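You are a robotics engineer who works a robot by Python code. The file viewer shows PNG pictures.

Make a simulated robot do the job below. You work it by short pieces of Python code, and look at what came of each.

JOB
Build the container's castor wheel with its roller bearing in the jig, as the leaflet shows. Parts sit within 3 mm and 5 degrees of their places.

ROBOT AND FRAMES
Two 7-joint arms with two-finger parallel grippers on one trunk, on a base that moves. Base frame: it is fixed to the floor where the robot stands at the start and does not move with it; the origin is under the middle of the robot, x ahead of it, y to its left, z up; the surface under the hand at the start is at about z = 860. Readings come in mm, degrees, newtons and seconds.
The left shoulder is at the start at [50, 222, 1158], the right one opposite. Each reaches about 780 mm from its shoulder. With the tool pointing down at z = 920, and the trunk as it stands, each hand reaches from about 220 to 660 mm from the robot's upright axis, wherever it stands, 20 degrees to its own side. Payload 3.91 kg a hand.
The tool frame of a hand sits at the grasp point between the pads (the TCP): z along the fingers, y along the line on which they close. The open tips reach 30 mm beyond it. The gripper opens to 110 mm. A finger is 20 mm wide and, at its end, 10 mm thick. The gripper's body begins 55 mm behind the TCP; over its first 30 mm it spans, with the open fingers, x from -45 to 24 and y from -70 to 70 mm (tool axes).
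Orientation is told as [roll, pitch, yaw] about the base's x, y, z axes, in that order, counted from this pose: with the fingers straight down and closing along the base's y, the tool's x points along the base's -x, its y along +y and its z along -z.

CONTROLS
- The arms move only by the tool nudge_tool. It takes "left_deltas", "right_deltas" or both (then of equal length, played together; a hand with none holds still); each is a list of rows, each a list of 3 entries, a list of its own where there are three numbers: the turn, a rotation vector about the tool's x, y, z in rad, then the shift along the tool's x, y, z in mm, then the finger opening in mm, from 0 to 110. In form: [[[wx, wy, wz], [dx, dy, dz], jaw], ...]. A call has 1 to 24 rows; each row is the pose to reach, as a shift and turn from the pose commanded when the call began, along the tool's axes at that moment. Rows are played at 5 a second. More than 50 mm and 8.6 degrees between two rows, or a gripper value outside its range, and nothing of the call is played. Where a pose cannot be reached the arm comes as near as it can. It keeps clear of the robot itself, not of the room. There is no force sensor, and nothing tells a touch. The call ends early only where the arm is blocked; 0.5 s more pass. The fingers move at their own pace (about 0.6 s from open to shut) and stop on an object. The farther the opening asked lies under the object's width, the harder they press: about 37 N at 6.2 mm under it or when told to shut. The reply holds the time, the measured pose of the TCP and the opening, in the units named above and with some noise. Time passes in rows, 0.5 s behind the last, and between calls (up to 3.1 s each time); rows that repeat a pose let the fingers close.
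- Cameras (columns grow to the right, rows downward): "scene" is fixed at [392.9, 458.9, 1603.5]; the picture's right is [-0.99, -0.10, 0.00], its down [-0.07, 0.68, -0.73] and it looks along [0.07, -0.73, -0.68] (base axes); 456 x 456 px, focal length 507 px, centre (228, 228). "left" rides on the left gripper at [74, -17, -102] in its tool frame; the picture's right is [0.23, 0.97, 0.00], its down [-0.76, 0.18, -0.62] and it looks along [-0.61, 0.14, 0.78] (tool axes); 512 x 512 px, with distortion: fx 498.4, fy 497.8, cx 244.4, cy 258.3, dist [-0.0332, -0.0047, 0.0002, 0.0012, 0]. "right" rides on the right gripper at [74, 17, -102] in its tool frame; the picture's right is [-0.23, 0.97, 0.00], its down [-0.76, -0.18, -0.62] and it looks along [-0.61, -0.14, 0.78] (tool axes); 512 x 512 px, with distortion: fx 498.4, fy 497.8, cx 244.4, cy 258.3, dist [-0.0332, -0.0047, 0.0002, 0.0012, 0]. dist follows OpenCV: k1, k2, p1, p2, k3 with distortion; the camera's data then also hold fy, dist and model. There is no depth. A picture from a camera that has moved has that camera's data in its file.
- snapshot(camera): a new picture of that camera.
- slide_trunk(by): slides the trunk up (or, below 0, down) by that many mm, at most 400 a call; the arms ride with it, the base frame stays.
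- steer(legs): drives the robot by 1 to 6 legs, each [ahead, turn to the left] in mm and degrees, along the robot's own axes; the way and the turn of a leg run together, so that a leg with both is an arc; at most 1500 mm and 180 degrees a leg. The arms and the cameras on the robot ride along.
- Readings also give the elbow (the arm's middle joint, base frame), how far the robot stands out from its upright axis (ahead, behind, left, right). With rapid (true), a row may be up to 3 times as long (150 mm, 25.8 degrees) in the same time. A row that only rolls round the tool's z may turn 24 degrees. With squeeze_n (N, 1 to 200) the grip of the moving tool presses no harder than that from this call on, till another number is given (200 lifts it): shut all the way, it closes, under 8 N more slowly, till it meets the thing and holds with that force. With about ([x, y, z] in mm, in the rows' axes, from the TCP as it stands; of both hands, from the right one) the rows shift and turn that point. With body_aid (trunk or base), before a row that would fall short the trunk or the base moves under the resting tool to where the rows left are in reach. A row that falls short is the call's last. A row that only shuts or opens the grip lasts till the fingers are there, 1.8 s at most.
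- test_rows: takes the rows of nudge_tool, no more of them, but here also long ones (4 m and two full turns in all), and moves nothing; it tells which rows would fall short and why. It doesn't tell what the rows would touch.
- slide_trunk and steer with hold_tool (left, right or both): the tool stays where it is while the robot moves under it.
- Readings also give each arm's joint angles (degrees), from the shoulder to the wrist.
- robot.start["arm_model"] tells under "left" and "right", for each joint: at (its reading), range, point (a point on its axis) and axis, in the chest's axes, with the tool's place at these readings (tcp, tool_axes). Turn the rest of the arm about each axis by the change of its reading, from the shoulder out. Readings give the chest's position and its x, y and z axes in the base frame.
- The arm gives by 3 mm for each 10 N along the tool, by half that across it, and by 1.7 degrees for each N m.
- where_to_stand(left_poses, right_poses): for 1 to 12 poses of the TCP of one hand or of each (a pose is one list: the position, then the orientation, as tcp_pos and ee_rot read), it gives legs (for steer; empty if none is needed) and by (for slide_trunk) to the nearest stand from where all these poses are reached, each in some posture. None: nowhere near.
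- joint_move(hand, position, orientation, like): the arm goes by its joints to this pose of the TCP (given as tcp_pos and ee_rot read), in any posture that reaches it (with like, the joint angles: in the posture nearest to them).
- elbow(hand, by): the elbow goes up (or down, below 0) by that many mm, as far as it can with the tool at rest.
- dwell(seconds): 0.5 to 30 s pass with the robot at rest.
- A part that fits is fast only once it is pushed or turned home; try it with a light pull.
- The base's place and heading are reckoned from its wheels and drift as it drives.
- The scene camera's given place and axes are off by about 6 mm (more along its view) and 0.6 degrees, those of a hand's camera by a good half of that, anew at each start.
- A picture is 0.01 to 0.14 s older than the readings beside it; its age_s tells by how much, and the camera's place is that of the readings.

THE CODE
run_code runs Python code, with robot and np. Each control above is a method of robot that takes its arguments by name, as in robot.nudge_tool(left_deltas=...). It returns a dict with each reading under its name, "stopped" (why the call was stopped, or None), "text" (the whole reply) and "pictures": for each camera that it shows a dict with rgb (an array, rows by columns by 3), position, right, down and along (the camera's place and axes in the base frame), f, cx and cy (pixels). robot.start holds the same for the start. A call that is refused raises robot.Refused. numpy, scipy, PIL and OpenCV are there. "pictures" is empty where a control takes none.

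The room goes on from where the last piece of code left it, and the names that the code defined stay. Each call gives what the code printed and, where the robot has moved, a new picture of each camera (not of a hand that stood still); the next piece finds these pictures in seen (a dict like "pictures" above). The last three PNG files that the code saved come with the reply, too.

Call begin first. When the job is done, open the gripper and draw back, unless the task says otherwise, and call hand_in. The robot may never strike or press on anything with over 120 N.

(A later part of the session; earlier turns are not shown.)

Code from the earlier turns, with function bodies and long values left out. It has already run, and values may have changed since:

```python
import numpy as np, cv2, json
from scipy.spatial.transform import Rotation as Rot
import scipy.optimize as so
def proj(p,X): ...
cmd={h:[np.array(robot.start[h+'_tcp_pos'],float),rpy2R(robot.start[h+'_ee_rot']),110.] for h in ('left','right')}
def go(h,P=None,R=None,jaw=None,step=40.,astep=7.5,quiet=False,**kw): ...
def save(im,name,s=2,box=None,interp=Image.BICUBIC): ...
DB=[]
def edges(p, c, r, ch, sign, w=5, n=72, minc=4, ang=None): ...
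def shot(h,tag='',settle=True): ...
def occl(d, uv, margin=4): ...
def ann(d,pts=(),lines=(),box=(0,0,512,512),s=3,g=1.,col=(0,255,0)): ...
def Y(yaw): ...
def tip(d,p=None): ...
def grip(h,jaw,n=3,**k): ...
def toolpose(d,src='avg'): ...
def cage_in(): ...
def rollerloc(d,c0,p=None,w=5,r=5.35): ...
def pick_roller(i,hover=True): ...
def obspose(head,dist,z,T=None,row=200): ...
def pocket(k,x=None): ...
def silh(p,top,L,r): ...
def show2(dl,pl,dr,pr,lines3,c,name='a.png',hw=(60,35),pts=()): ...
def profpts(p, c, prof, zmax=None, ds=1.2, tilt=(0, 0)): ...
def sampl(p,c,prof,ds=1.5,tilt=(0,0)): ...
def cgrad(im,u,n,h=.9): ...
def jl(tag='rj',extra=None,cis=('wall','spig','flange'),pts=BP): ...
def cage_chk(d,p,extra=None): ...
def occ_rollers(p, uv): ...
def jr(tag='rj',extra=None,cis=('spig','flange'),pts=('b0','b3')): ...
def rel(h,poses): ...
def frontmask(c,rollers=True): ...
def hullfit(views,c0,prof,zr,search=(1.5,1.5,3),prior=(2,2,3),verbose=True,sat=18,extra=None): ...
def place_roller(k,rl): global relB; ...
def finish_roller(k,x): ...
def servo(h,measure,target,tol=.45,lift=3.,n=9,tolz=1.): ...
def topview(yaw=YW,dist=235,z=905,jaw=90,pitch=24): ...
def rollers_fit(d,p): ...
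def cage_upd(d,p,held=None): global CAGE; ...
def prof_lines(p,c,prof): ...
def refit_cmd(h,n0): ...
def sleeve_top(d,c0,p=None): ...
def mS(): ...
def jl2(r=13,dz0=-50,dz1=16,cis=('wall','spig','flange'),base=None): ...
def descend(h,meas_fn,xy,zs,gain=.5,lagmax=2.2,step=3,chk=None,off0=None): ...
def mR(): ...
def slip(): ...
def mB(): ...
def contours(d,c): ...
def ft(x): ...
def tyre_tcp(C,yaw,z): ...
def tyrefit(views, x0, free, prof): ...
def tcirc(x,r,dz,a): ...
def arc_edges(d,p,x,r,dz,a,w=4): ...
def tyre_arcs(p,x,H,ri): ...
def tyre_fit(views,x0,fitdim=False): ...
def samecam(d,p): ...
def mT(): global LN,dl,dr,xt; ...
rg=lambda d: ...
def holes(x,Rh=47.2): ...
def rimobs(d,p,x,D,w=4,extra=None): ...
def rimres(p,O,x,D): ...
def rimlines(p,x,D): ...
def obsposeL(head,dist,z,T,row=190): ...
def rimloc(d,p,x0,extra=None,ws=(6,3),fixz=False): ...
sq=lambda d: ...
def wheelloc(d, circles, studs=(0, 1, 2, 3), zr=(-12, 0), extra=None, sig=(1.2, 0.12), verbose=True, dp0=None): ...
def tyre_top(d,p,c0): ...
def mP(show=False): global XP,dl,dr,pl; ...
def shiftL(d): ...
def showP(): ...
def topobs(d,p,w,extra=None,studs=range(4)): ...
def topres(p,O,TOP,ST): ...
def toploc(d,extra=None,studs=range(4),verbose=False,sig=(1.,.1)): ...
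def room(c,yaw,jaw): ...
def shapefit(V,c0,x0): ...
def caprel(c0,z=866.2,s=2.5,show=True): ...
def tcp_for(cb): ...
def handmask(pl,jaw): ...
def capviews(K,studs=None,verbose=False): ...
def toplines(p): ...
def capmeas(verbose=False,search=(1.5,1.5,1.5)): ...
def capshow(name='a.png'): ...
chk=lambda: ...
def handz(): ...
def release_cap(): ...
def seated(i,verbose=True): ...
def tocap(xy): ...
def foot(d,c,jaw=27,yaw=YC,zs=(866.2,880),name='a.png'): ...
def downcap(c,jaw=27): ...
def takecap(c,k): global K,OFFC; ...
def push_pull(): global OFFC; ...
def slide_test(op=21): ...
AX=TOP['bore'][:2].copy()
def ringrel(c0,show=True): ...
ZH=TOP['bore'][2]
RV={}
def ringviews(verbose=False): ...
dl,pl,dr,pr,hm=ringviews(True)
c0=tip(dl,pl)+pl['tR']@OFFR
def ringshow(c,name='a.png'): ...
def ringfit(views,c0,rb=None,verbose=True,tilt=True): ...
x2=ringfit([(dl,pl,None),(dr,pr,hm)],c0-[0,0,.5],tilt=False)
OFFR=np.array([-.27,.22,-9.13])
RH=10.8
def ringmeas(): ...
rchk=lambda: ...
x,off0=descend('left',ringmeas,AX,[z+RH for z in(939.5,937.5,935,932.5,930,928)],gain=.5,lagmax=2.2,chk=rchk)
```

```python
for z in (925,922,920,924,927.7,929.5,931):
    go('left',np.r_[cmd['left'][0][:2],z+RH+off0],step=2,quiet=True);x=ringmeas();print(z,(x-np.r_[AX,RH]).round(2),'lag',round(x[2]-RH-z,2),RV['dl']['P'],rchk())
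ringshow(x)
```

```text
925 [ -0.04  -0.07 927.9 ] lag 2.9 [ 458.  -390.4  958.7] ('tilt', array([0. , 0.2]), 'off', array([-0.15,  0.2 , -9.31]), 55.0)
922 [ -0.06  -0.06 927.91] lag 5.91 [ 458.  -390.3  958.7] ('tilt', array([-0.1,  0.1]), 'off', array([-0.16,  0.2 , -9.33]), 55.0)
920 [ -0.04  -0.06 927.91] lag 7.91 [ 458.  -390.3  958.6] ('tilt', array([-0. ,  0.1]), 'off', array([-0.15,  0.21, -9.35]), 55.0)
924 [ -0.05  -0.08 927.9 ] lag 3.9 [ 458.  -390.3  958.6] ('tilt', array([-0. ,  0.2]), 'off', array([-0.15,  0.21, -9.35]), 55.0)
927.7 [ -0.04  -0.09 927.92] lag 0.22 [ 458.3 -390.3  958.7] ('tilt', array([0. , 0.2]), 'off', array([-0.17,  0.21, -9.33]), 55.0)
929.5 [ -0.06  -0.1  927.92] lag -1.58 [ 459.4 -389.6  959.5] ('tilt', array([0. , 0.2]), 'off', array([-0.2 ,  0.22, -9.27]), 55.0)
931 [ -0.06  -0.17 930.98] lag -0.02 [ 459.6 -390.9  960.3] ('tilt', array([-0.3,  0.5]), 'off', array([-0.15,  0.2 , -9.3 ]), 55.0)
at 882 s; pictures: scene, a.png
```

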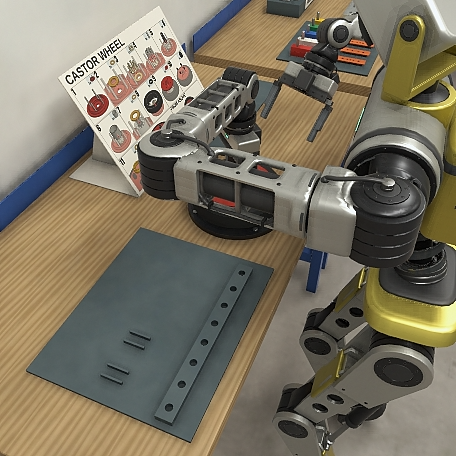

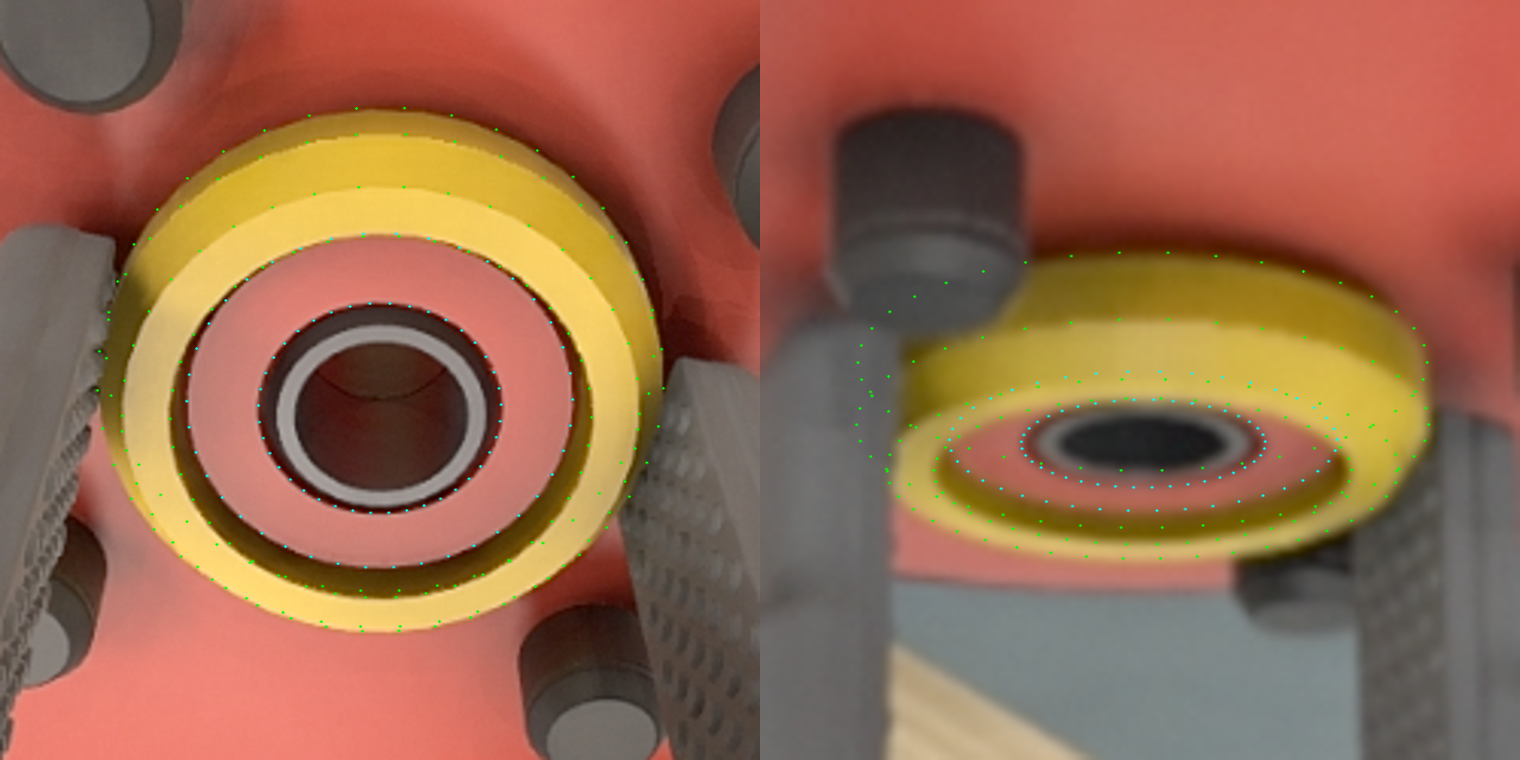

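```python
R_=[d for d in DB if d['h']=='right' and d['tag']=='ringw'][-9:]
L_=[d for d in DB if d['h']=='left' and d['tag']=='ringw'][-9:]
ref=cv2.cvtColor(R_[0]['rgb'],cv2.COLOR_RGB2GRAY).astype(np.float32)
def shift(d,box):
    g=cv2.cvtColor(d['rgb'],cv2.COLOR_RGB2GRAY).astype(np.float32);m=np.zeros((512,512),np.uint8);m[box[1]:box[3],box[0]:box[2]]=1
    W=np.eye(2,3,dtype=np.float32)
    try: cv2.findTransformECC(ref,g,W,cv2.MOTION_TRANSLATION,(3,60,1e-6),m,3)
    except cv2.error: return np.array([np.nan]*2)
    return W[:,2].round(2)
for d,l in zip(R_,L_):
    print('cmd z',l['cP'][2].round(1),'fk',toolpose(l,'fk')[0].round(2),'plate',shift(d,(130,98,350,135)),'capL',shift(d,(188,138,230,168)),'capR',shift(d,(298,158,338,182)),'jig',shift(d,(68,55,98,90)),'ring',shift(d,(225,168,275,200)))
save(np.vstack([np.hstack([ann(d,box=(70,0,430,240),s=2.2,g=.8) for d in R_[-4:-2]]),np.hstack([ann(d,box=(70,0,430,240),s=2.2,g=.8) for d in R_[-2:]])]),'a.png',1)
```

```text
cmd z 961.2 fk [ 459.71 -392.09  961.22] plate [ 0. -0.] capL [-0.  0.] capR [-0.  0.] jig [-0.  0.] ring [-0. -0.]
cmd z 959.2 fk [ 460.02 -391.83  959.05] plate [-0.05  0.03] capL [-0.18 -0.07] capR [0.  0.2] jig [0.03 0.  ] ring [ 0.49 -1.37]
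cmd z 956.2 fk [ 459.35 -392.07  958.59] plate [-0.52  0.06] capL [-0.43 -0.02] capR [-0.42  0.48] jig [-0.35 -0.01] ring [ 1.12 -1.99]
cmd z 953.2 fk [ 459.96 -391.89  957.29] plate [-0.77 -0.96] capL [-0.21 -0.91] capR [-0.39 -0.82] jig [-0.03 -1.25] ring [ 0.9  -2.84]
cmd z 951.2 fk [ 459.89 -391.89  956.77] plate [-1.32 -0.16] capL [-1.29 -0.1 ] capR [-1.04  0.02] jig [-0.63 -0.32] ring [ 0.3  -2.22]
cmd z 955.2 fk [ 459.39 -391.95  957.32] plate [-0.57 -0.7 ] capL [-0.62 -0.4 ] capR [-0.5 -0.5] jig [-0.22 -0.71] ring [ 0.66 -2.66]
cmd z 958.9 fk [ 459.08 -391.72  957.33] plate [-0.38 -0.16] capL [-0.06 -0.49] capR [-0.02 -0.24] jig [ 0.64 -0.5 ] ring [ 1.04 -2.29]
cmd z 960.7 fk [ 459.38 -390.4   957.87] plate [0.88 1.43] capL [0.41 0.23] capR [0.33 0.41] jig [ 0.57 -0.18] ring [ 1.27 -0.98]
cmd z 962.2 fk [ 459.8  -390.55  960.49] plate [0.67 1.18] capL [0.02 0.1 ] capR [-0.1   0.47] jig [ 0.42 -0.12] ring [0.47 1.89]
at 882 s; pictures: a.png
```

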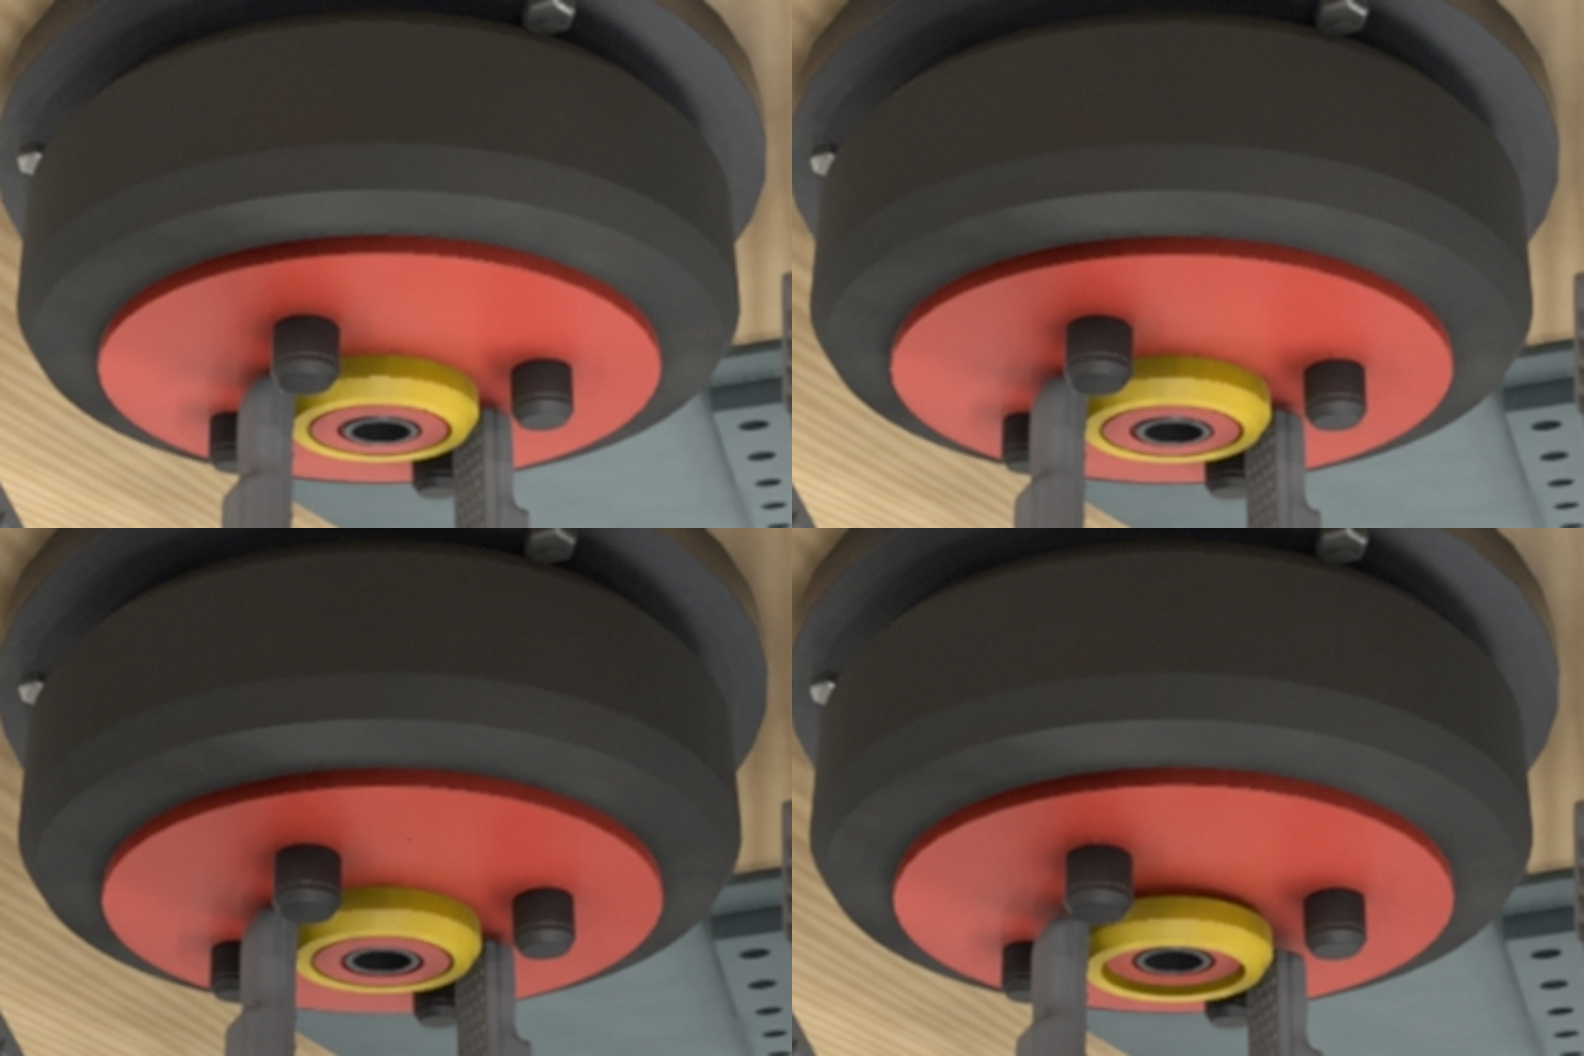

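```python
print(cmd['left'][0],RV['dl']['dp'])
xy=cmd['left'][0][:2].copy()
for z in (928.5,926,923,920,917.5,922,926.5):
    go('left',np.r_[xy,z+RH+off0],step=2,quiet=True);x=ringmeas();print(z,(x-np.r_[AX,RH]).round(2),'lag',round(x[2]-RH-z,2),RV['dl']['P'],rchk())
ringshow(x)
```

```text
[ 458.86 -391.06  962.18] [-0.81 -1.26  1.49 -0.04 -0.01  0.  ]
928.5 [ -0.21  -1.18 928.37] lag -0.13 [ 459.2 -391.8  959.2] ('tilt', array([0. , 0.2]), 'off', array([-0.15,  0.17, -9.33]), 55.0)
926 [ -0.14  -1.18 927.68] lag 1.68 [ 459.3 -391.9  959.2] ('tilt', array([-0.2,  0.2]), 'off', array([-0.16,  0.18, -9.32]), 55.0)
923 [ -0.11  -1.21 927.67] lag 4.67 [ 459.3 -392.   959.2] ('tilt', array([-0.2,  0.1]), 'off', array([-0.11,  0.16, -9.43]), 55.0)
920 [ -0.12  -1.2  927.65] lag 7.65 [ 459.3 -391.9  959.2] ('tilt', array([-0.3,  0.1]), 'off', array([-0.1 ,  0.17, -9.44]), 55.0)
917.5 [ -0.13  -1.22 927.64] lag 10.14 [ 459.2 -391.9  959. ] ('tilt', array([-0.3,  0.1]), 'off', array([-0.09,  0.18, -9.56]), 55.0)
922 [ -0.13  -1.22 927.68] lag 5.68 [ 459.2 -391.9  959.1] ('tilt', array([-0.2,  0.1]), 'off', array([-0.11,  0.2 , -9.54]), 55.0)
926.5 [ -0.08  -1.21 927.78] lag 1.28 [ 459.3 -392.   959.2] ('tilt', array([-0. ,  0.1]), 'off', array([-0.1 ,  0.18, -9.55]), 55.0)
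at 891 s; pictures: scene, left, a.png
```

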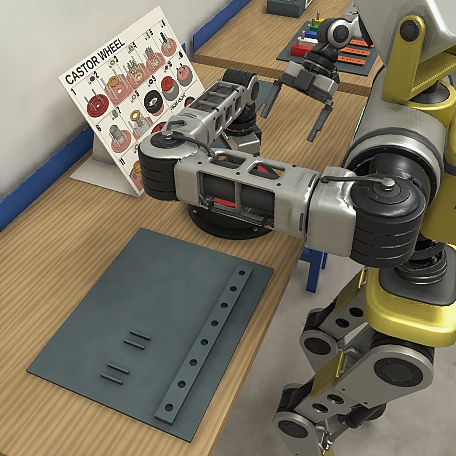

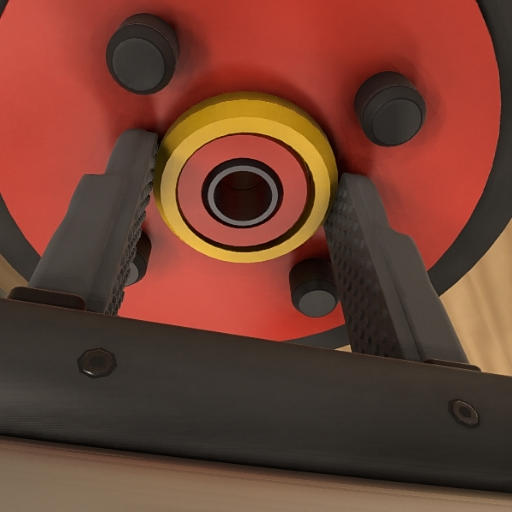

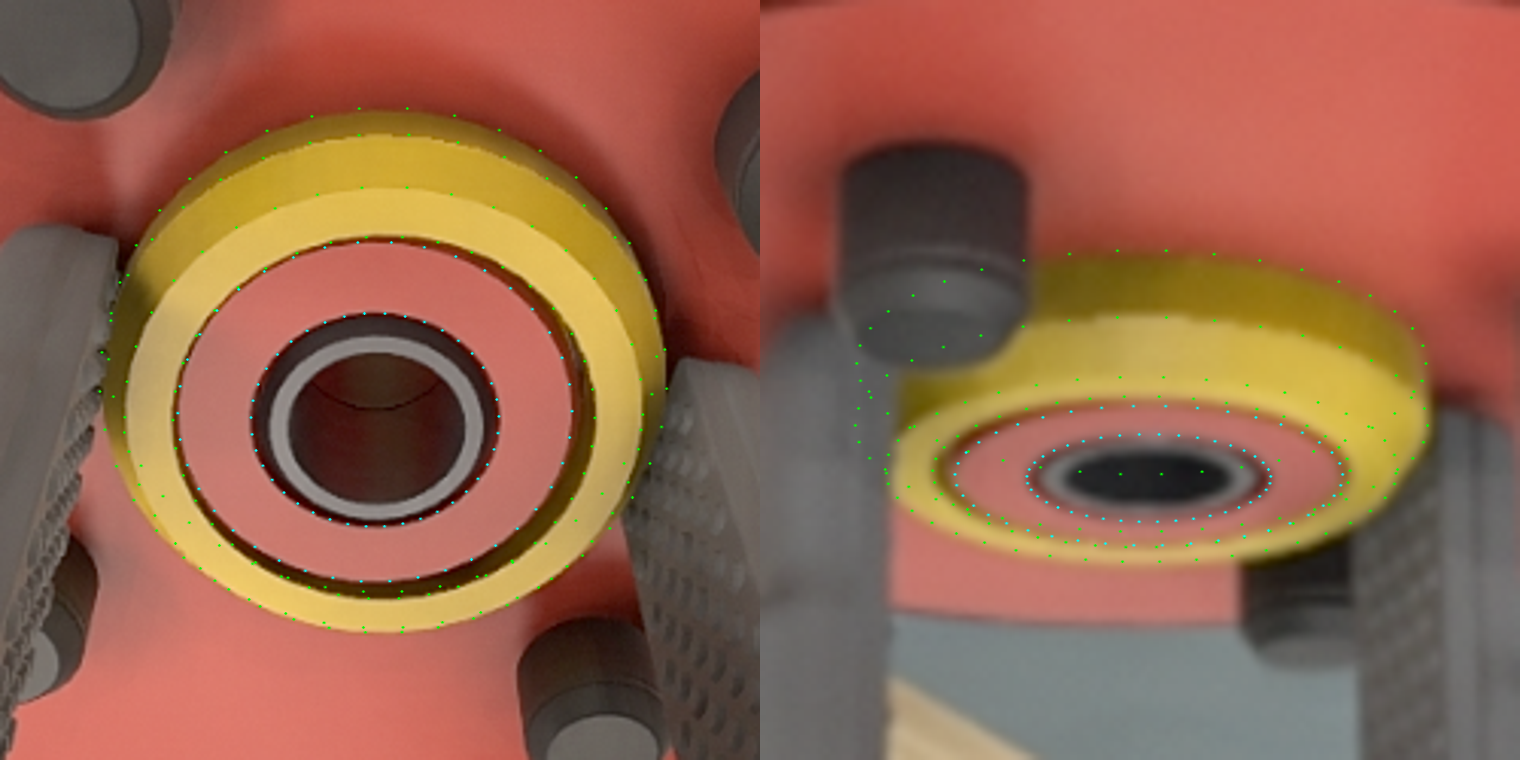

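```python
go('left',np.r_[xy,932+RH+off0],step=2,quiet=True);x=ringmeas();print('lifted',(x-np.r_[AX,RH]).round(2))
x=servo('left',ringmeas,np.r_[AX,929.5+RH],tol=.4,lift=2.5,tolz=1.,n=8)
print((x-np.r_[AX,RH]).round(2),cmd['left'][0]);ringshow(x)
```

```text
lifted [ -0.23  -1.07 931.84]
   err [ 0.25  1.09 -2.25]
   err [ 0.54 -0.39 -0.2 ]
   err [-0.48 -0.53 -0.06]
   err [-0.41  0.53  0.44]
   err [-0.1  -1.03  0.41]
   err [0.43 0.3  0.36]
   err [ 0.29  0.23 -0.2 ]
[ -0.29  -0.23 929.7 ] [ 458.99 -391.08  961.4 ]
at 900 s; pictures: scene, a.png
```

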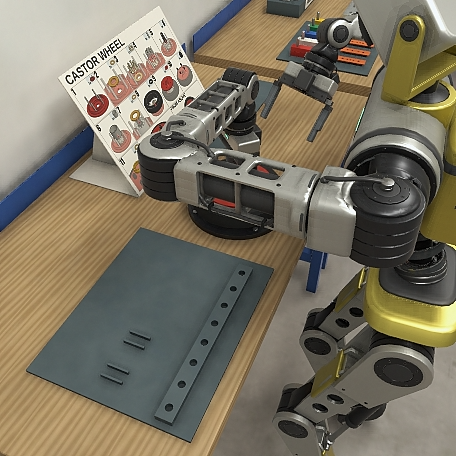

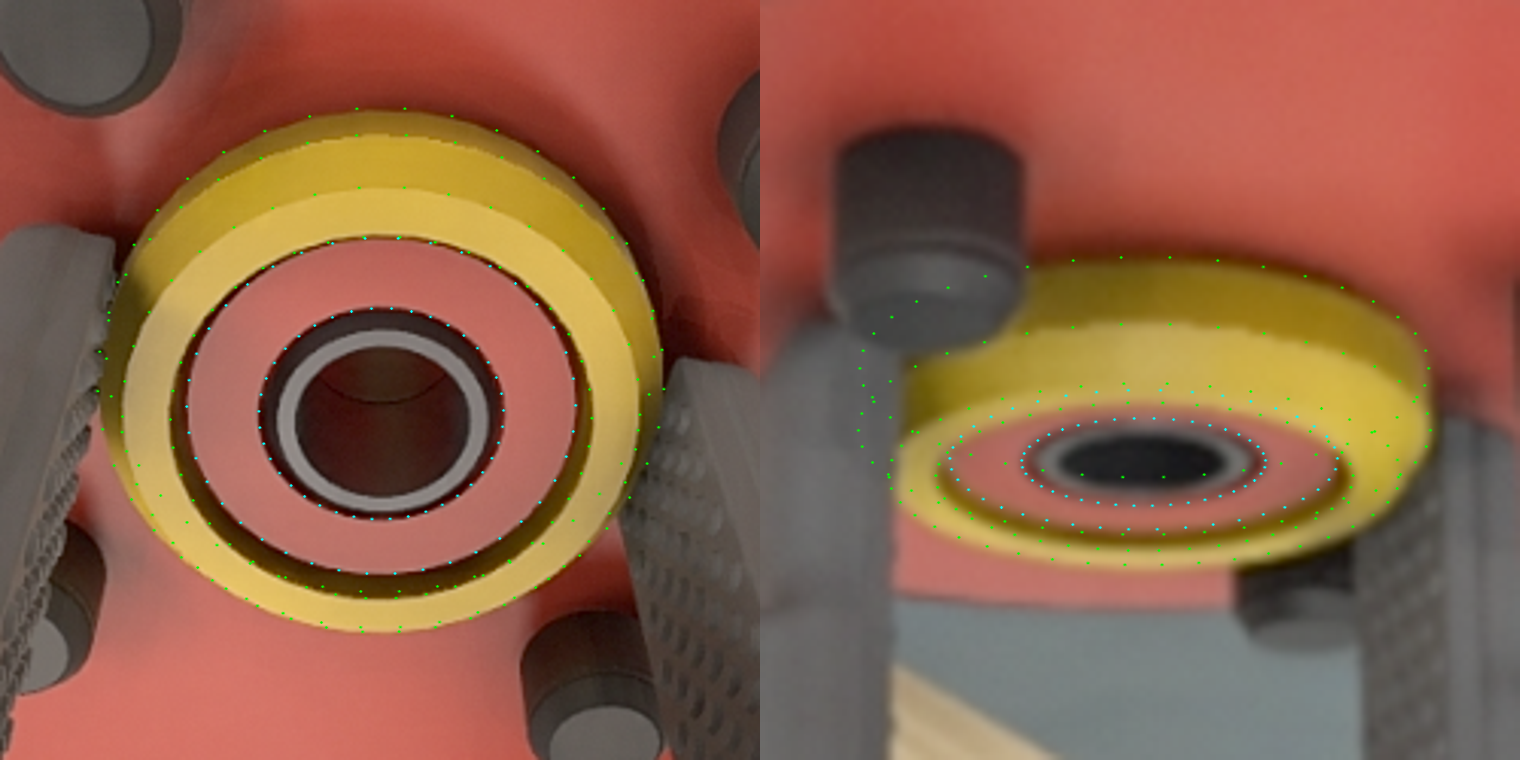

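```python
off0=cmd['left'][0][2]-x[2];xy=cmd['left'][0][:2].copy()
for z in (928,926,924,922,920,923,926.5):
    go('left',np.r_[xy,z+RH+off0],step=2,quiet=True);x=ringmeas();print(z,(x-np.r_[AX,RH]).round(2),'lag',round(x[2]-RH-z,2),RV['dl']['P'],rchk())
ringshow(x)
```

```text
928 [ -0.38  -0.92 928.27] lag 0.27 [ 458.5 -390.1  959.3] ('tilt', array([0.3, 0.2]), 'off', array([-0.15,  0.21, -9.48]), 55.0)
926 [ -0.35  -0.93 927.73] lag 1.73 [ 458.8 -391.3  958.3] ('tilt', array([0. , 0.3]), 'off', array([-0.17,  0.22, -9.45]), 55.0)
924 [ -0.34  -0.98 927.71] lag 3.71 [ 458.8 -391.4  958.2] ('tilt', array([-0. ,  0.2]), 'off', array([-0.15,  0.21, -9.48]), 55.0)
922 [ -0.33  -1.04 927.67] lag 5.67 [ 458.8 -391.4  958.2] ('tilt', array([-0.1,  0.1]), 'off', array([-0.09,  0.2 , -9.58]), 55.0)
920 [ -0.33  -1.1  927.66] lag 7.66 [ 458.7 -391.5  958.2] ('tilt', array([-0.2,  0.2]), 'off', array([-0.11,  0.19, -9.54]), 55.0)
923 [ -0.28  -1.2  927.68] lag 4.68 [ 458.9 -391.6  958.2] ('tilt', array([-0.2,  0.2]), 'off', array([-0.14,  0.19, -9.49]), 55.0)
926.5 [  0.35  -0.54 927.79] lag 1.29 [ 460.2 -391.1  958.3] ('tilt', array([0.1, 0.2]), 'off', array([-0.17,  0.23, -9.46]), 55.0)
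at 907 s; pictures: scene, a.png
```

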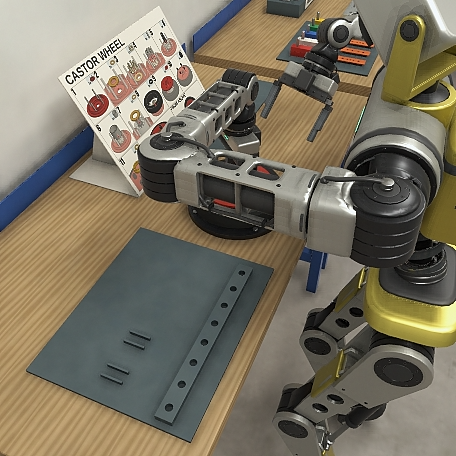

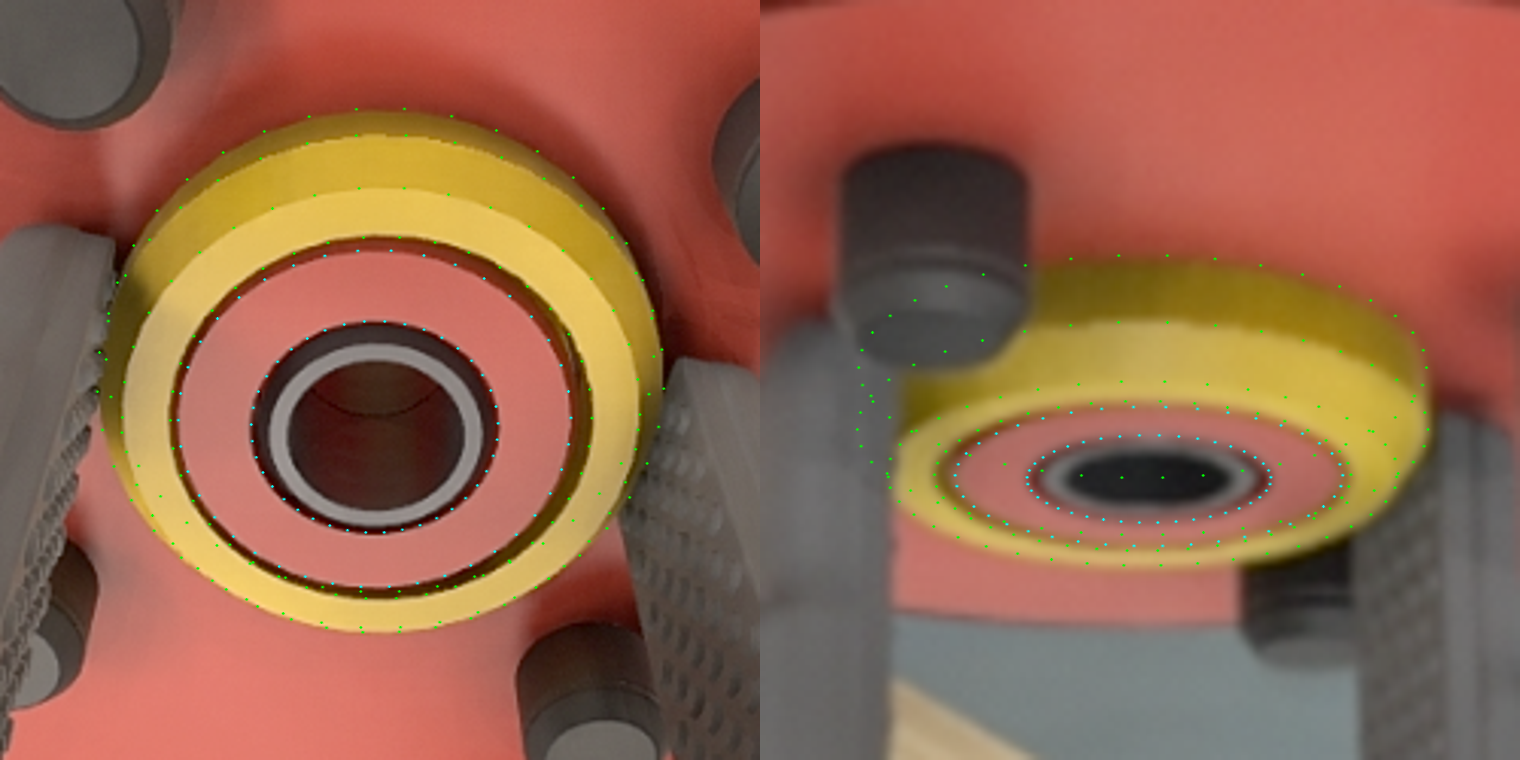

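```python
for z in (924,921,924,926.5):
    go('left',np.r_[xy,z+RH+off0],step=2,quiet=True);x=ringmeas();print(z,(x-np.r_[AX,RH]).round(2),'lag',round(x[2]-RH-z,2),RV['dl']['P'],rchk())
ringshow(x)
```

```text
924 [  0.35  -0.53 927.7 ] lag 3.7 [ 460.2 -391.1  958.2] ('tilt', array([-0. ,  0.2]), 'off', array([-0.16,  0.23, -9.46]), 55.0)
921 [  0.35  -0.57 927.69] lag 6.69 [ 460.2 -391.1  958.2] ('tilt', array([-0.1,  0.1]), 'off', array([-0.16,  0.22, -9.47]), 55.0)
924 [  0.38  -0.59 927.72] lag 3.72 [ 460.2 -391.2  958.2] ('tilt', array([-0. ,  0.1]), 'off', array([-0.14,  0.22, -9.5 ]), 55.0)
926.5 [  0.51  -0.45 927.86] lag 1.36 [ 460.4 -391.2  958.4] ('tilt', array([0.3, 0.3]), 'off', array([-0.17,  0.23, -9.45]), 55.0)
at 911 s; pictures: scene, a.png
```

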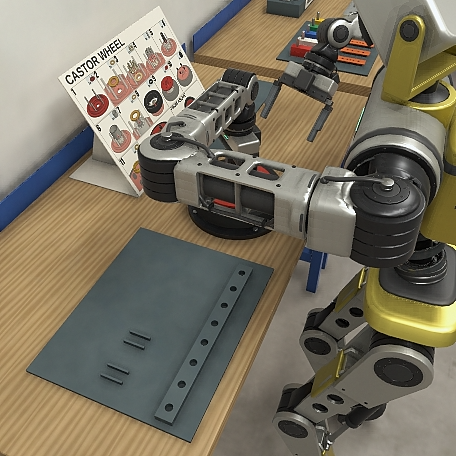

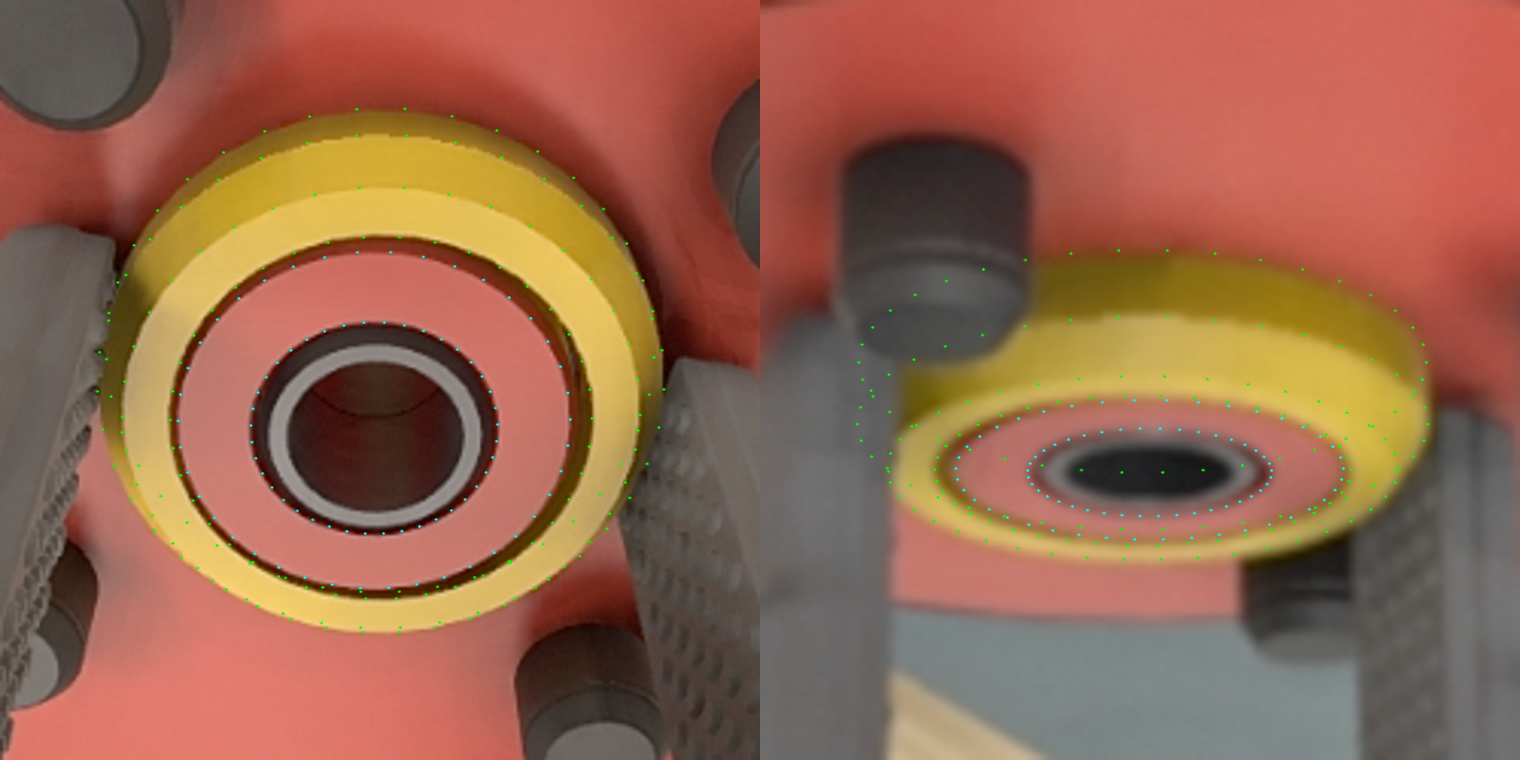

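```python
go('left',np.r_[xy+[-.3,.4],932+RH+off0],step=2,quiet=True);x=ringmeas();print((x-np.r_[AX,RH]).round(2))
go('left',np.r_[cmd['left'][0][:2],942+RH+off0],step=2.5,quiet=True);x=ringmeas();print((x-np.r_[AX,RH]).round(2))
go('left',np.r_[cmd['left'][0][:2],975+RH+off0],step=8,quiet=True);robot.dwell(seconds=1.5)
dl=shot('left','ringup');dr=shot('right','ringup',settle=False)
save(np.hstack([ann(dl,box=(110,30,390,310),s=2.8,g=.8),ann(dr,box=(105,70,385,350),s=2.8,g=.8)]),'a.png',1)
```

```text
[  0.07   0.16 932.33]
[ -0.31   0.13 942.6 ]
at 918 s; pictures: scene, left, a.png
```

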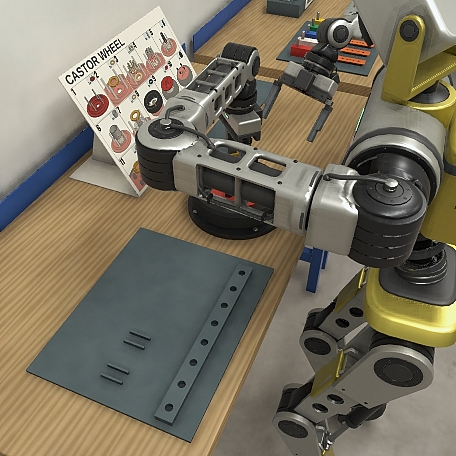

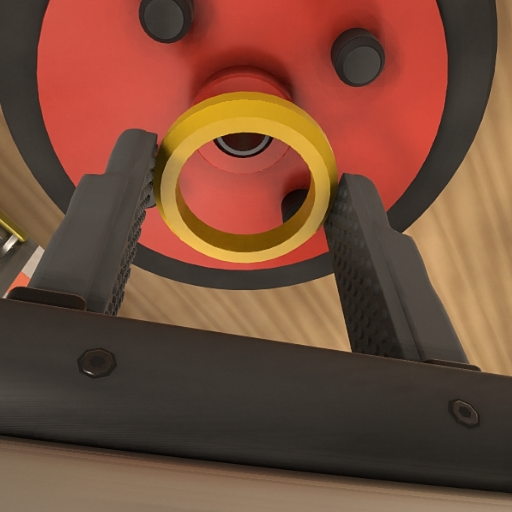

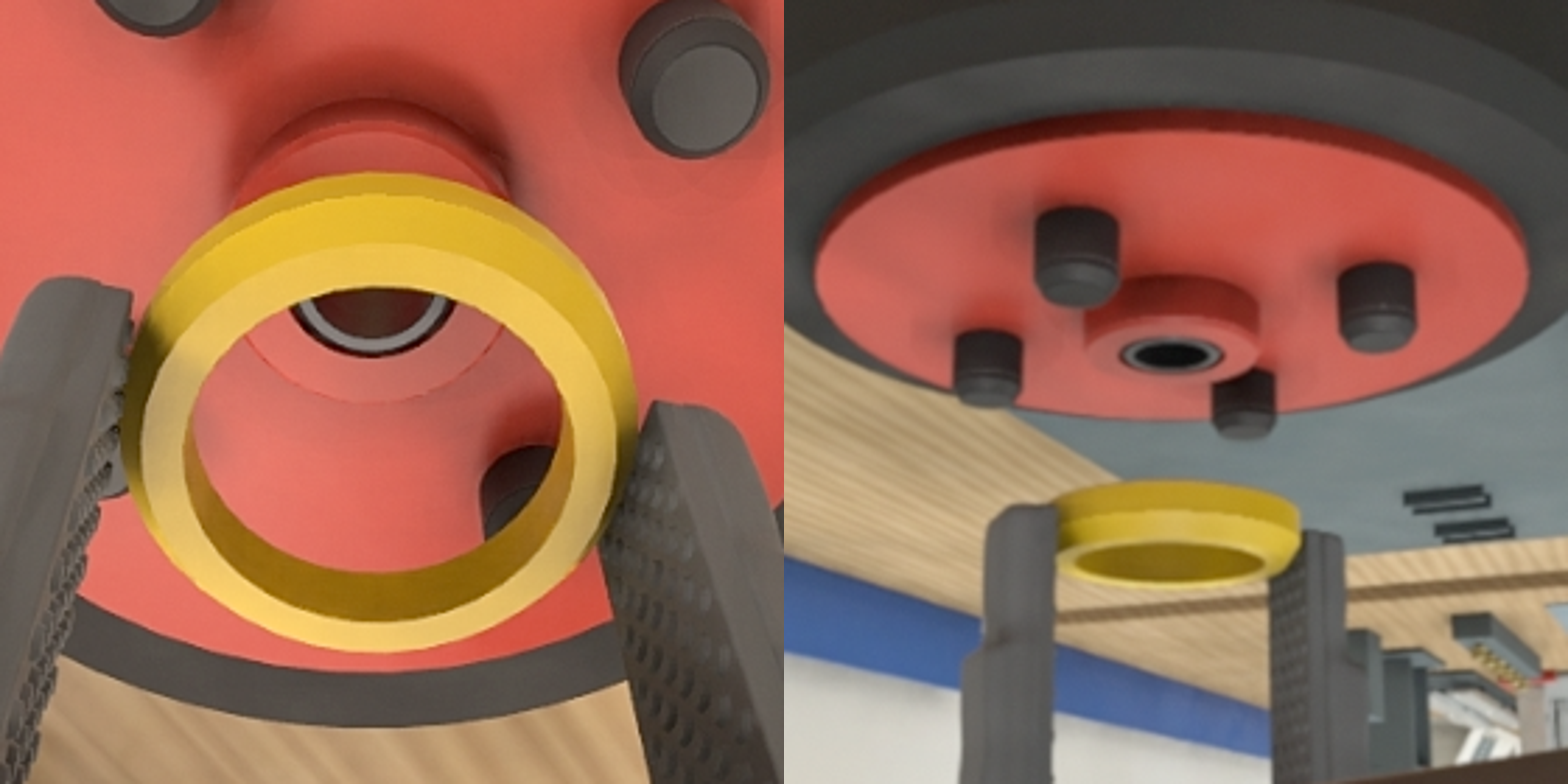

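```python
OFFR=np.array([-.17,.22,-9.42])
go('left',np.r_[cmd['left'][0][:2],942+RH+off0],step=6,quiet=True)
x=servo('left',ringmeas,np.r_[AX,ZH+3+RH],tol=.45,tolz=1.,n=5)
x,off0=descend('left',ringmeas,AX,[z+RH for z in(938.5,935.5,932.5,930,928.3)],gain=.45,lagmax=2.2,chk=rchk);ringshow(x)
```

```text
err [ 0.62  0.67 -1.31]
   err [0.51 0.7  0.64]
   err [ 0.09 -0.21 -0.02]
  z 949.3 at 948.7 lag -0.6 xy [-0.06  0.22] ('tilt', array([-0.1,  0.6]), 'off', array([-0.2 ,  0.24, -9.37]), 55.0)
  z 946.3 at 945.96 lag -0.34 xy [-0.14  0.28] ('tilt', array([-0.1,  0.6]), 'off', array([-0.19,  0.24, -9.37]), 55.0)
  z 943.3 at 942.87 lag -0.43 xy [-0.2  1.1] ('tilt', array([-0.1,  0.7]), 'off', array([-0.15,  0.25, -9.41]), 55.0)
  z 940.8 at 940.42 lag -0.38 xy [-0.29  1.02] ('tilt', array([-0.1,  0.5]), 'off', array([-0.21,  0.23, -9.36]), 55.0)
  z 939.1 at 938.9 lag -0.2 xy [-0.12  0.51] ('tilt', array([0.2, 0.3]), 'off', array([-0.2 ,  0.24, -9.4 ]), 55.0)
at 928 s; pictures: scene, left, a.png
```

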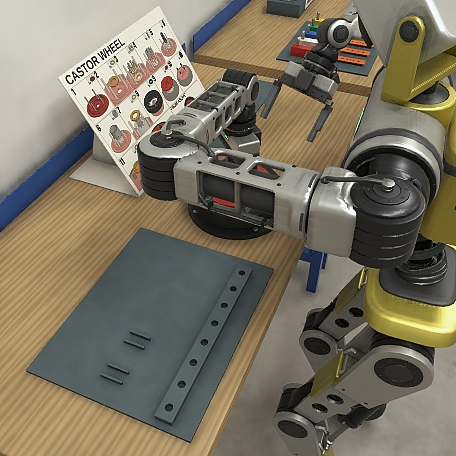

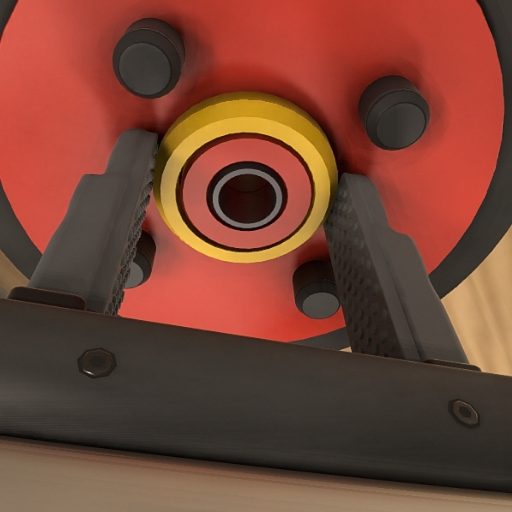

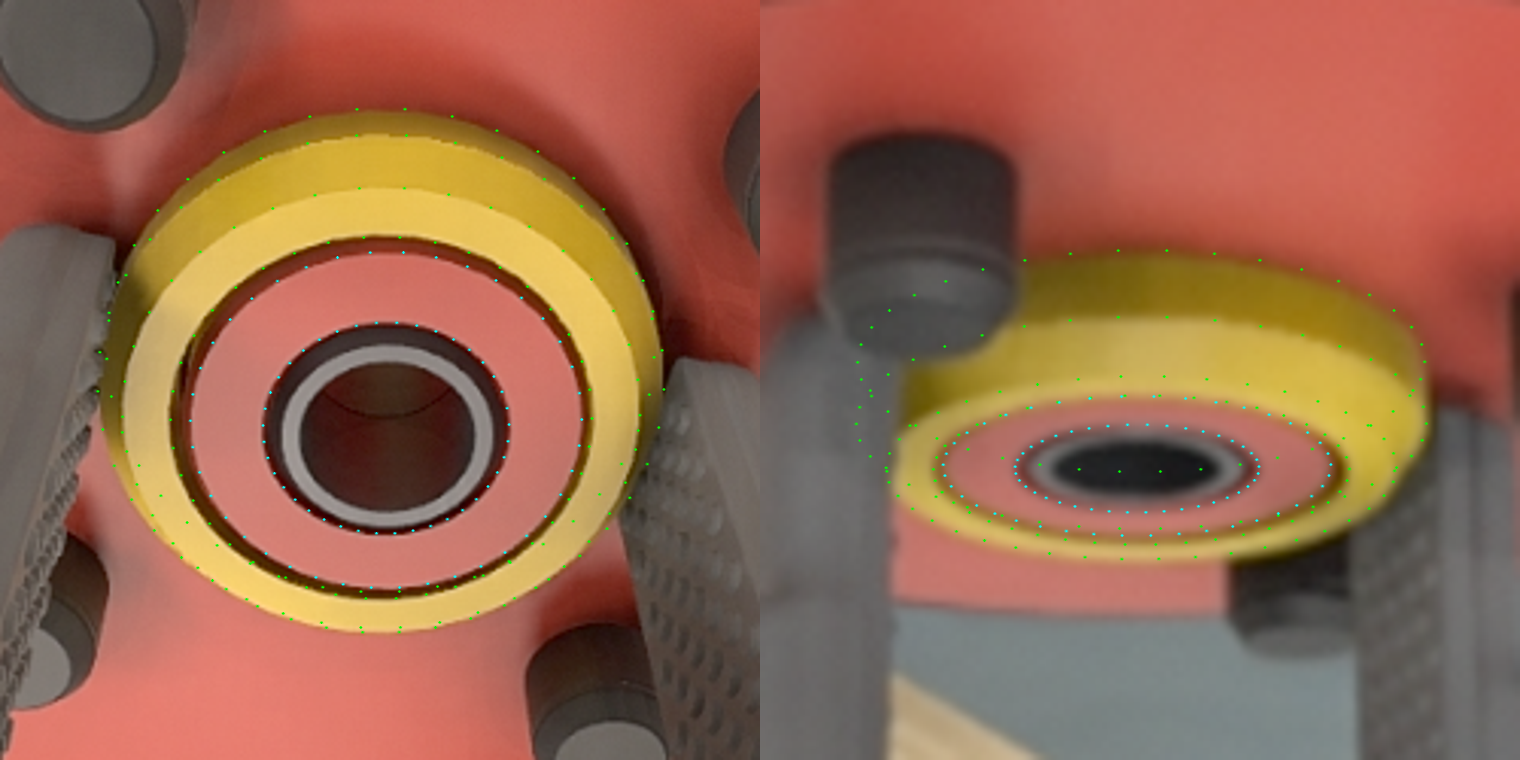

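```python
xy=cmd['left'][0][:2].copy()
for z in (925,922,920,924,927):
    go('left',np.r_[xy,z+RH+off0],step=2,quiet=True);x=ringmeas();print(z,(x-np.r_[AX,RH]).round(2),'lag',round(x[2]-RH-z,2),RV['dl']['P'],rchk())
ringshow(x)
```

```text
925 [ -0.06  -0.09 927.91] lag 2.91 [ 459.1 -390.4  957.8] ('tilt', array([0.1, 0.2]), 'off', array([-0.18,  0.23, -9.44]), 55.0)
922 [ -0.06  -0.08 927.92] lag 5.92 [ 459.1 -390.4  957.8] ('tilt', array([0. , 0.2]), 'off', array([-0.16,  0.21, -9.48]), 55.0)
920 [ -0.04  -0.07 927.91] lag 7.91 [ 459.7 -390.7  959.2] ('tilt', array([0.1, 0.1]), 'off', array([-0.13,  0.2 , -9.54]), 55.0)
924 [ -0.05  -0.07 927.92] lag 3.92 [ 459.8 -390.7  959.2] ('tilt', array([0. , 0.2]), 'off', array([-0.13,  0.2 , -9.53]), 55.0)
927 [ -0.05  -0.07 927.94] lag 0.94 [ 459.9 -390.7  959.2] ('tilt', array([0.1, 0.2]), 'off', array([-0.16,  0.22, -9.49]), 55.0)
at 934 s; pictures: scene, a.png
```

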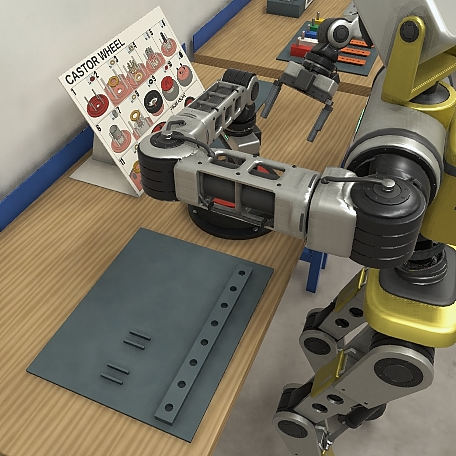

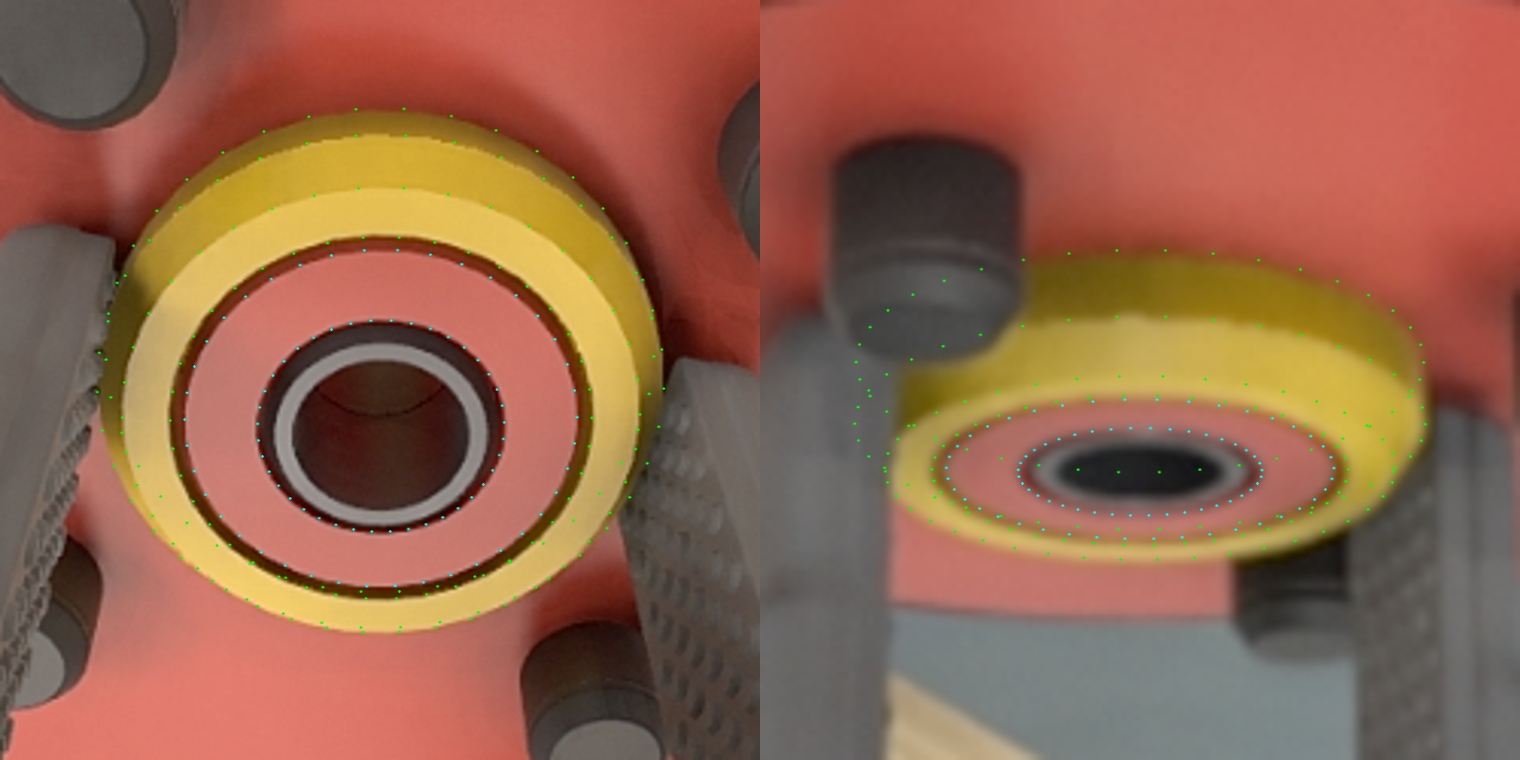

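```python
grip('left',64,n=4)
go('left',np.r_[xy,928+RH+off0],step=2,quiet=True)
def ringseat():
    dl,pl,dr,pr,hm=ringviews()
    x=ringfit([(dl,pl,None),(dr,pr,hm)],np.r_[AX,927.9+RH],rb=20.5,verbose=False)
    print('ring',(x[:3]-np.r_[AX,RH]).round(2),'tilt',x[4:6].round(2),'tip',(tip(dl,pl)-np.r_[AX,0]).round(2),'jaw',dl['jaw']);return x[:3]
x=ringseat()
grip('left',0,n=14,squeeze_n=1.5);x=ringseat();ringshow(x)
```

```text
jaw 64.0 t 934.7
ring [ -0.09  -0.07 927.91] tilt [-0.04  0.13] tip [  0.97   0.27 929.44] jaw 64.0
jaw 56.0 t 939.2
ring [ -0.09  -0.06 927.92] tilt [-0.01  0.12] tip [  0.84   0.61 929.39] jaw 56.0
at 940 s; pictures: scene, a.png
```

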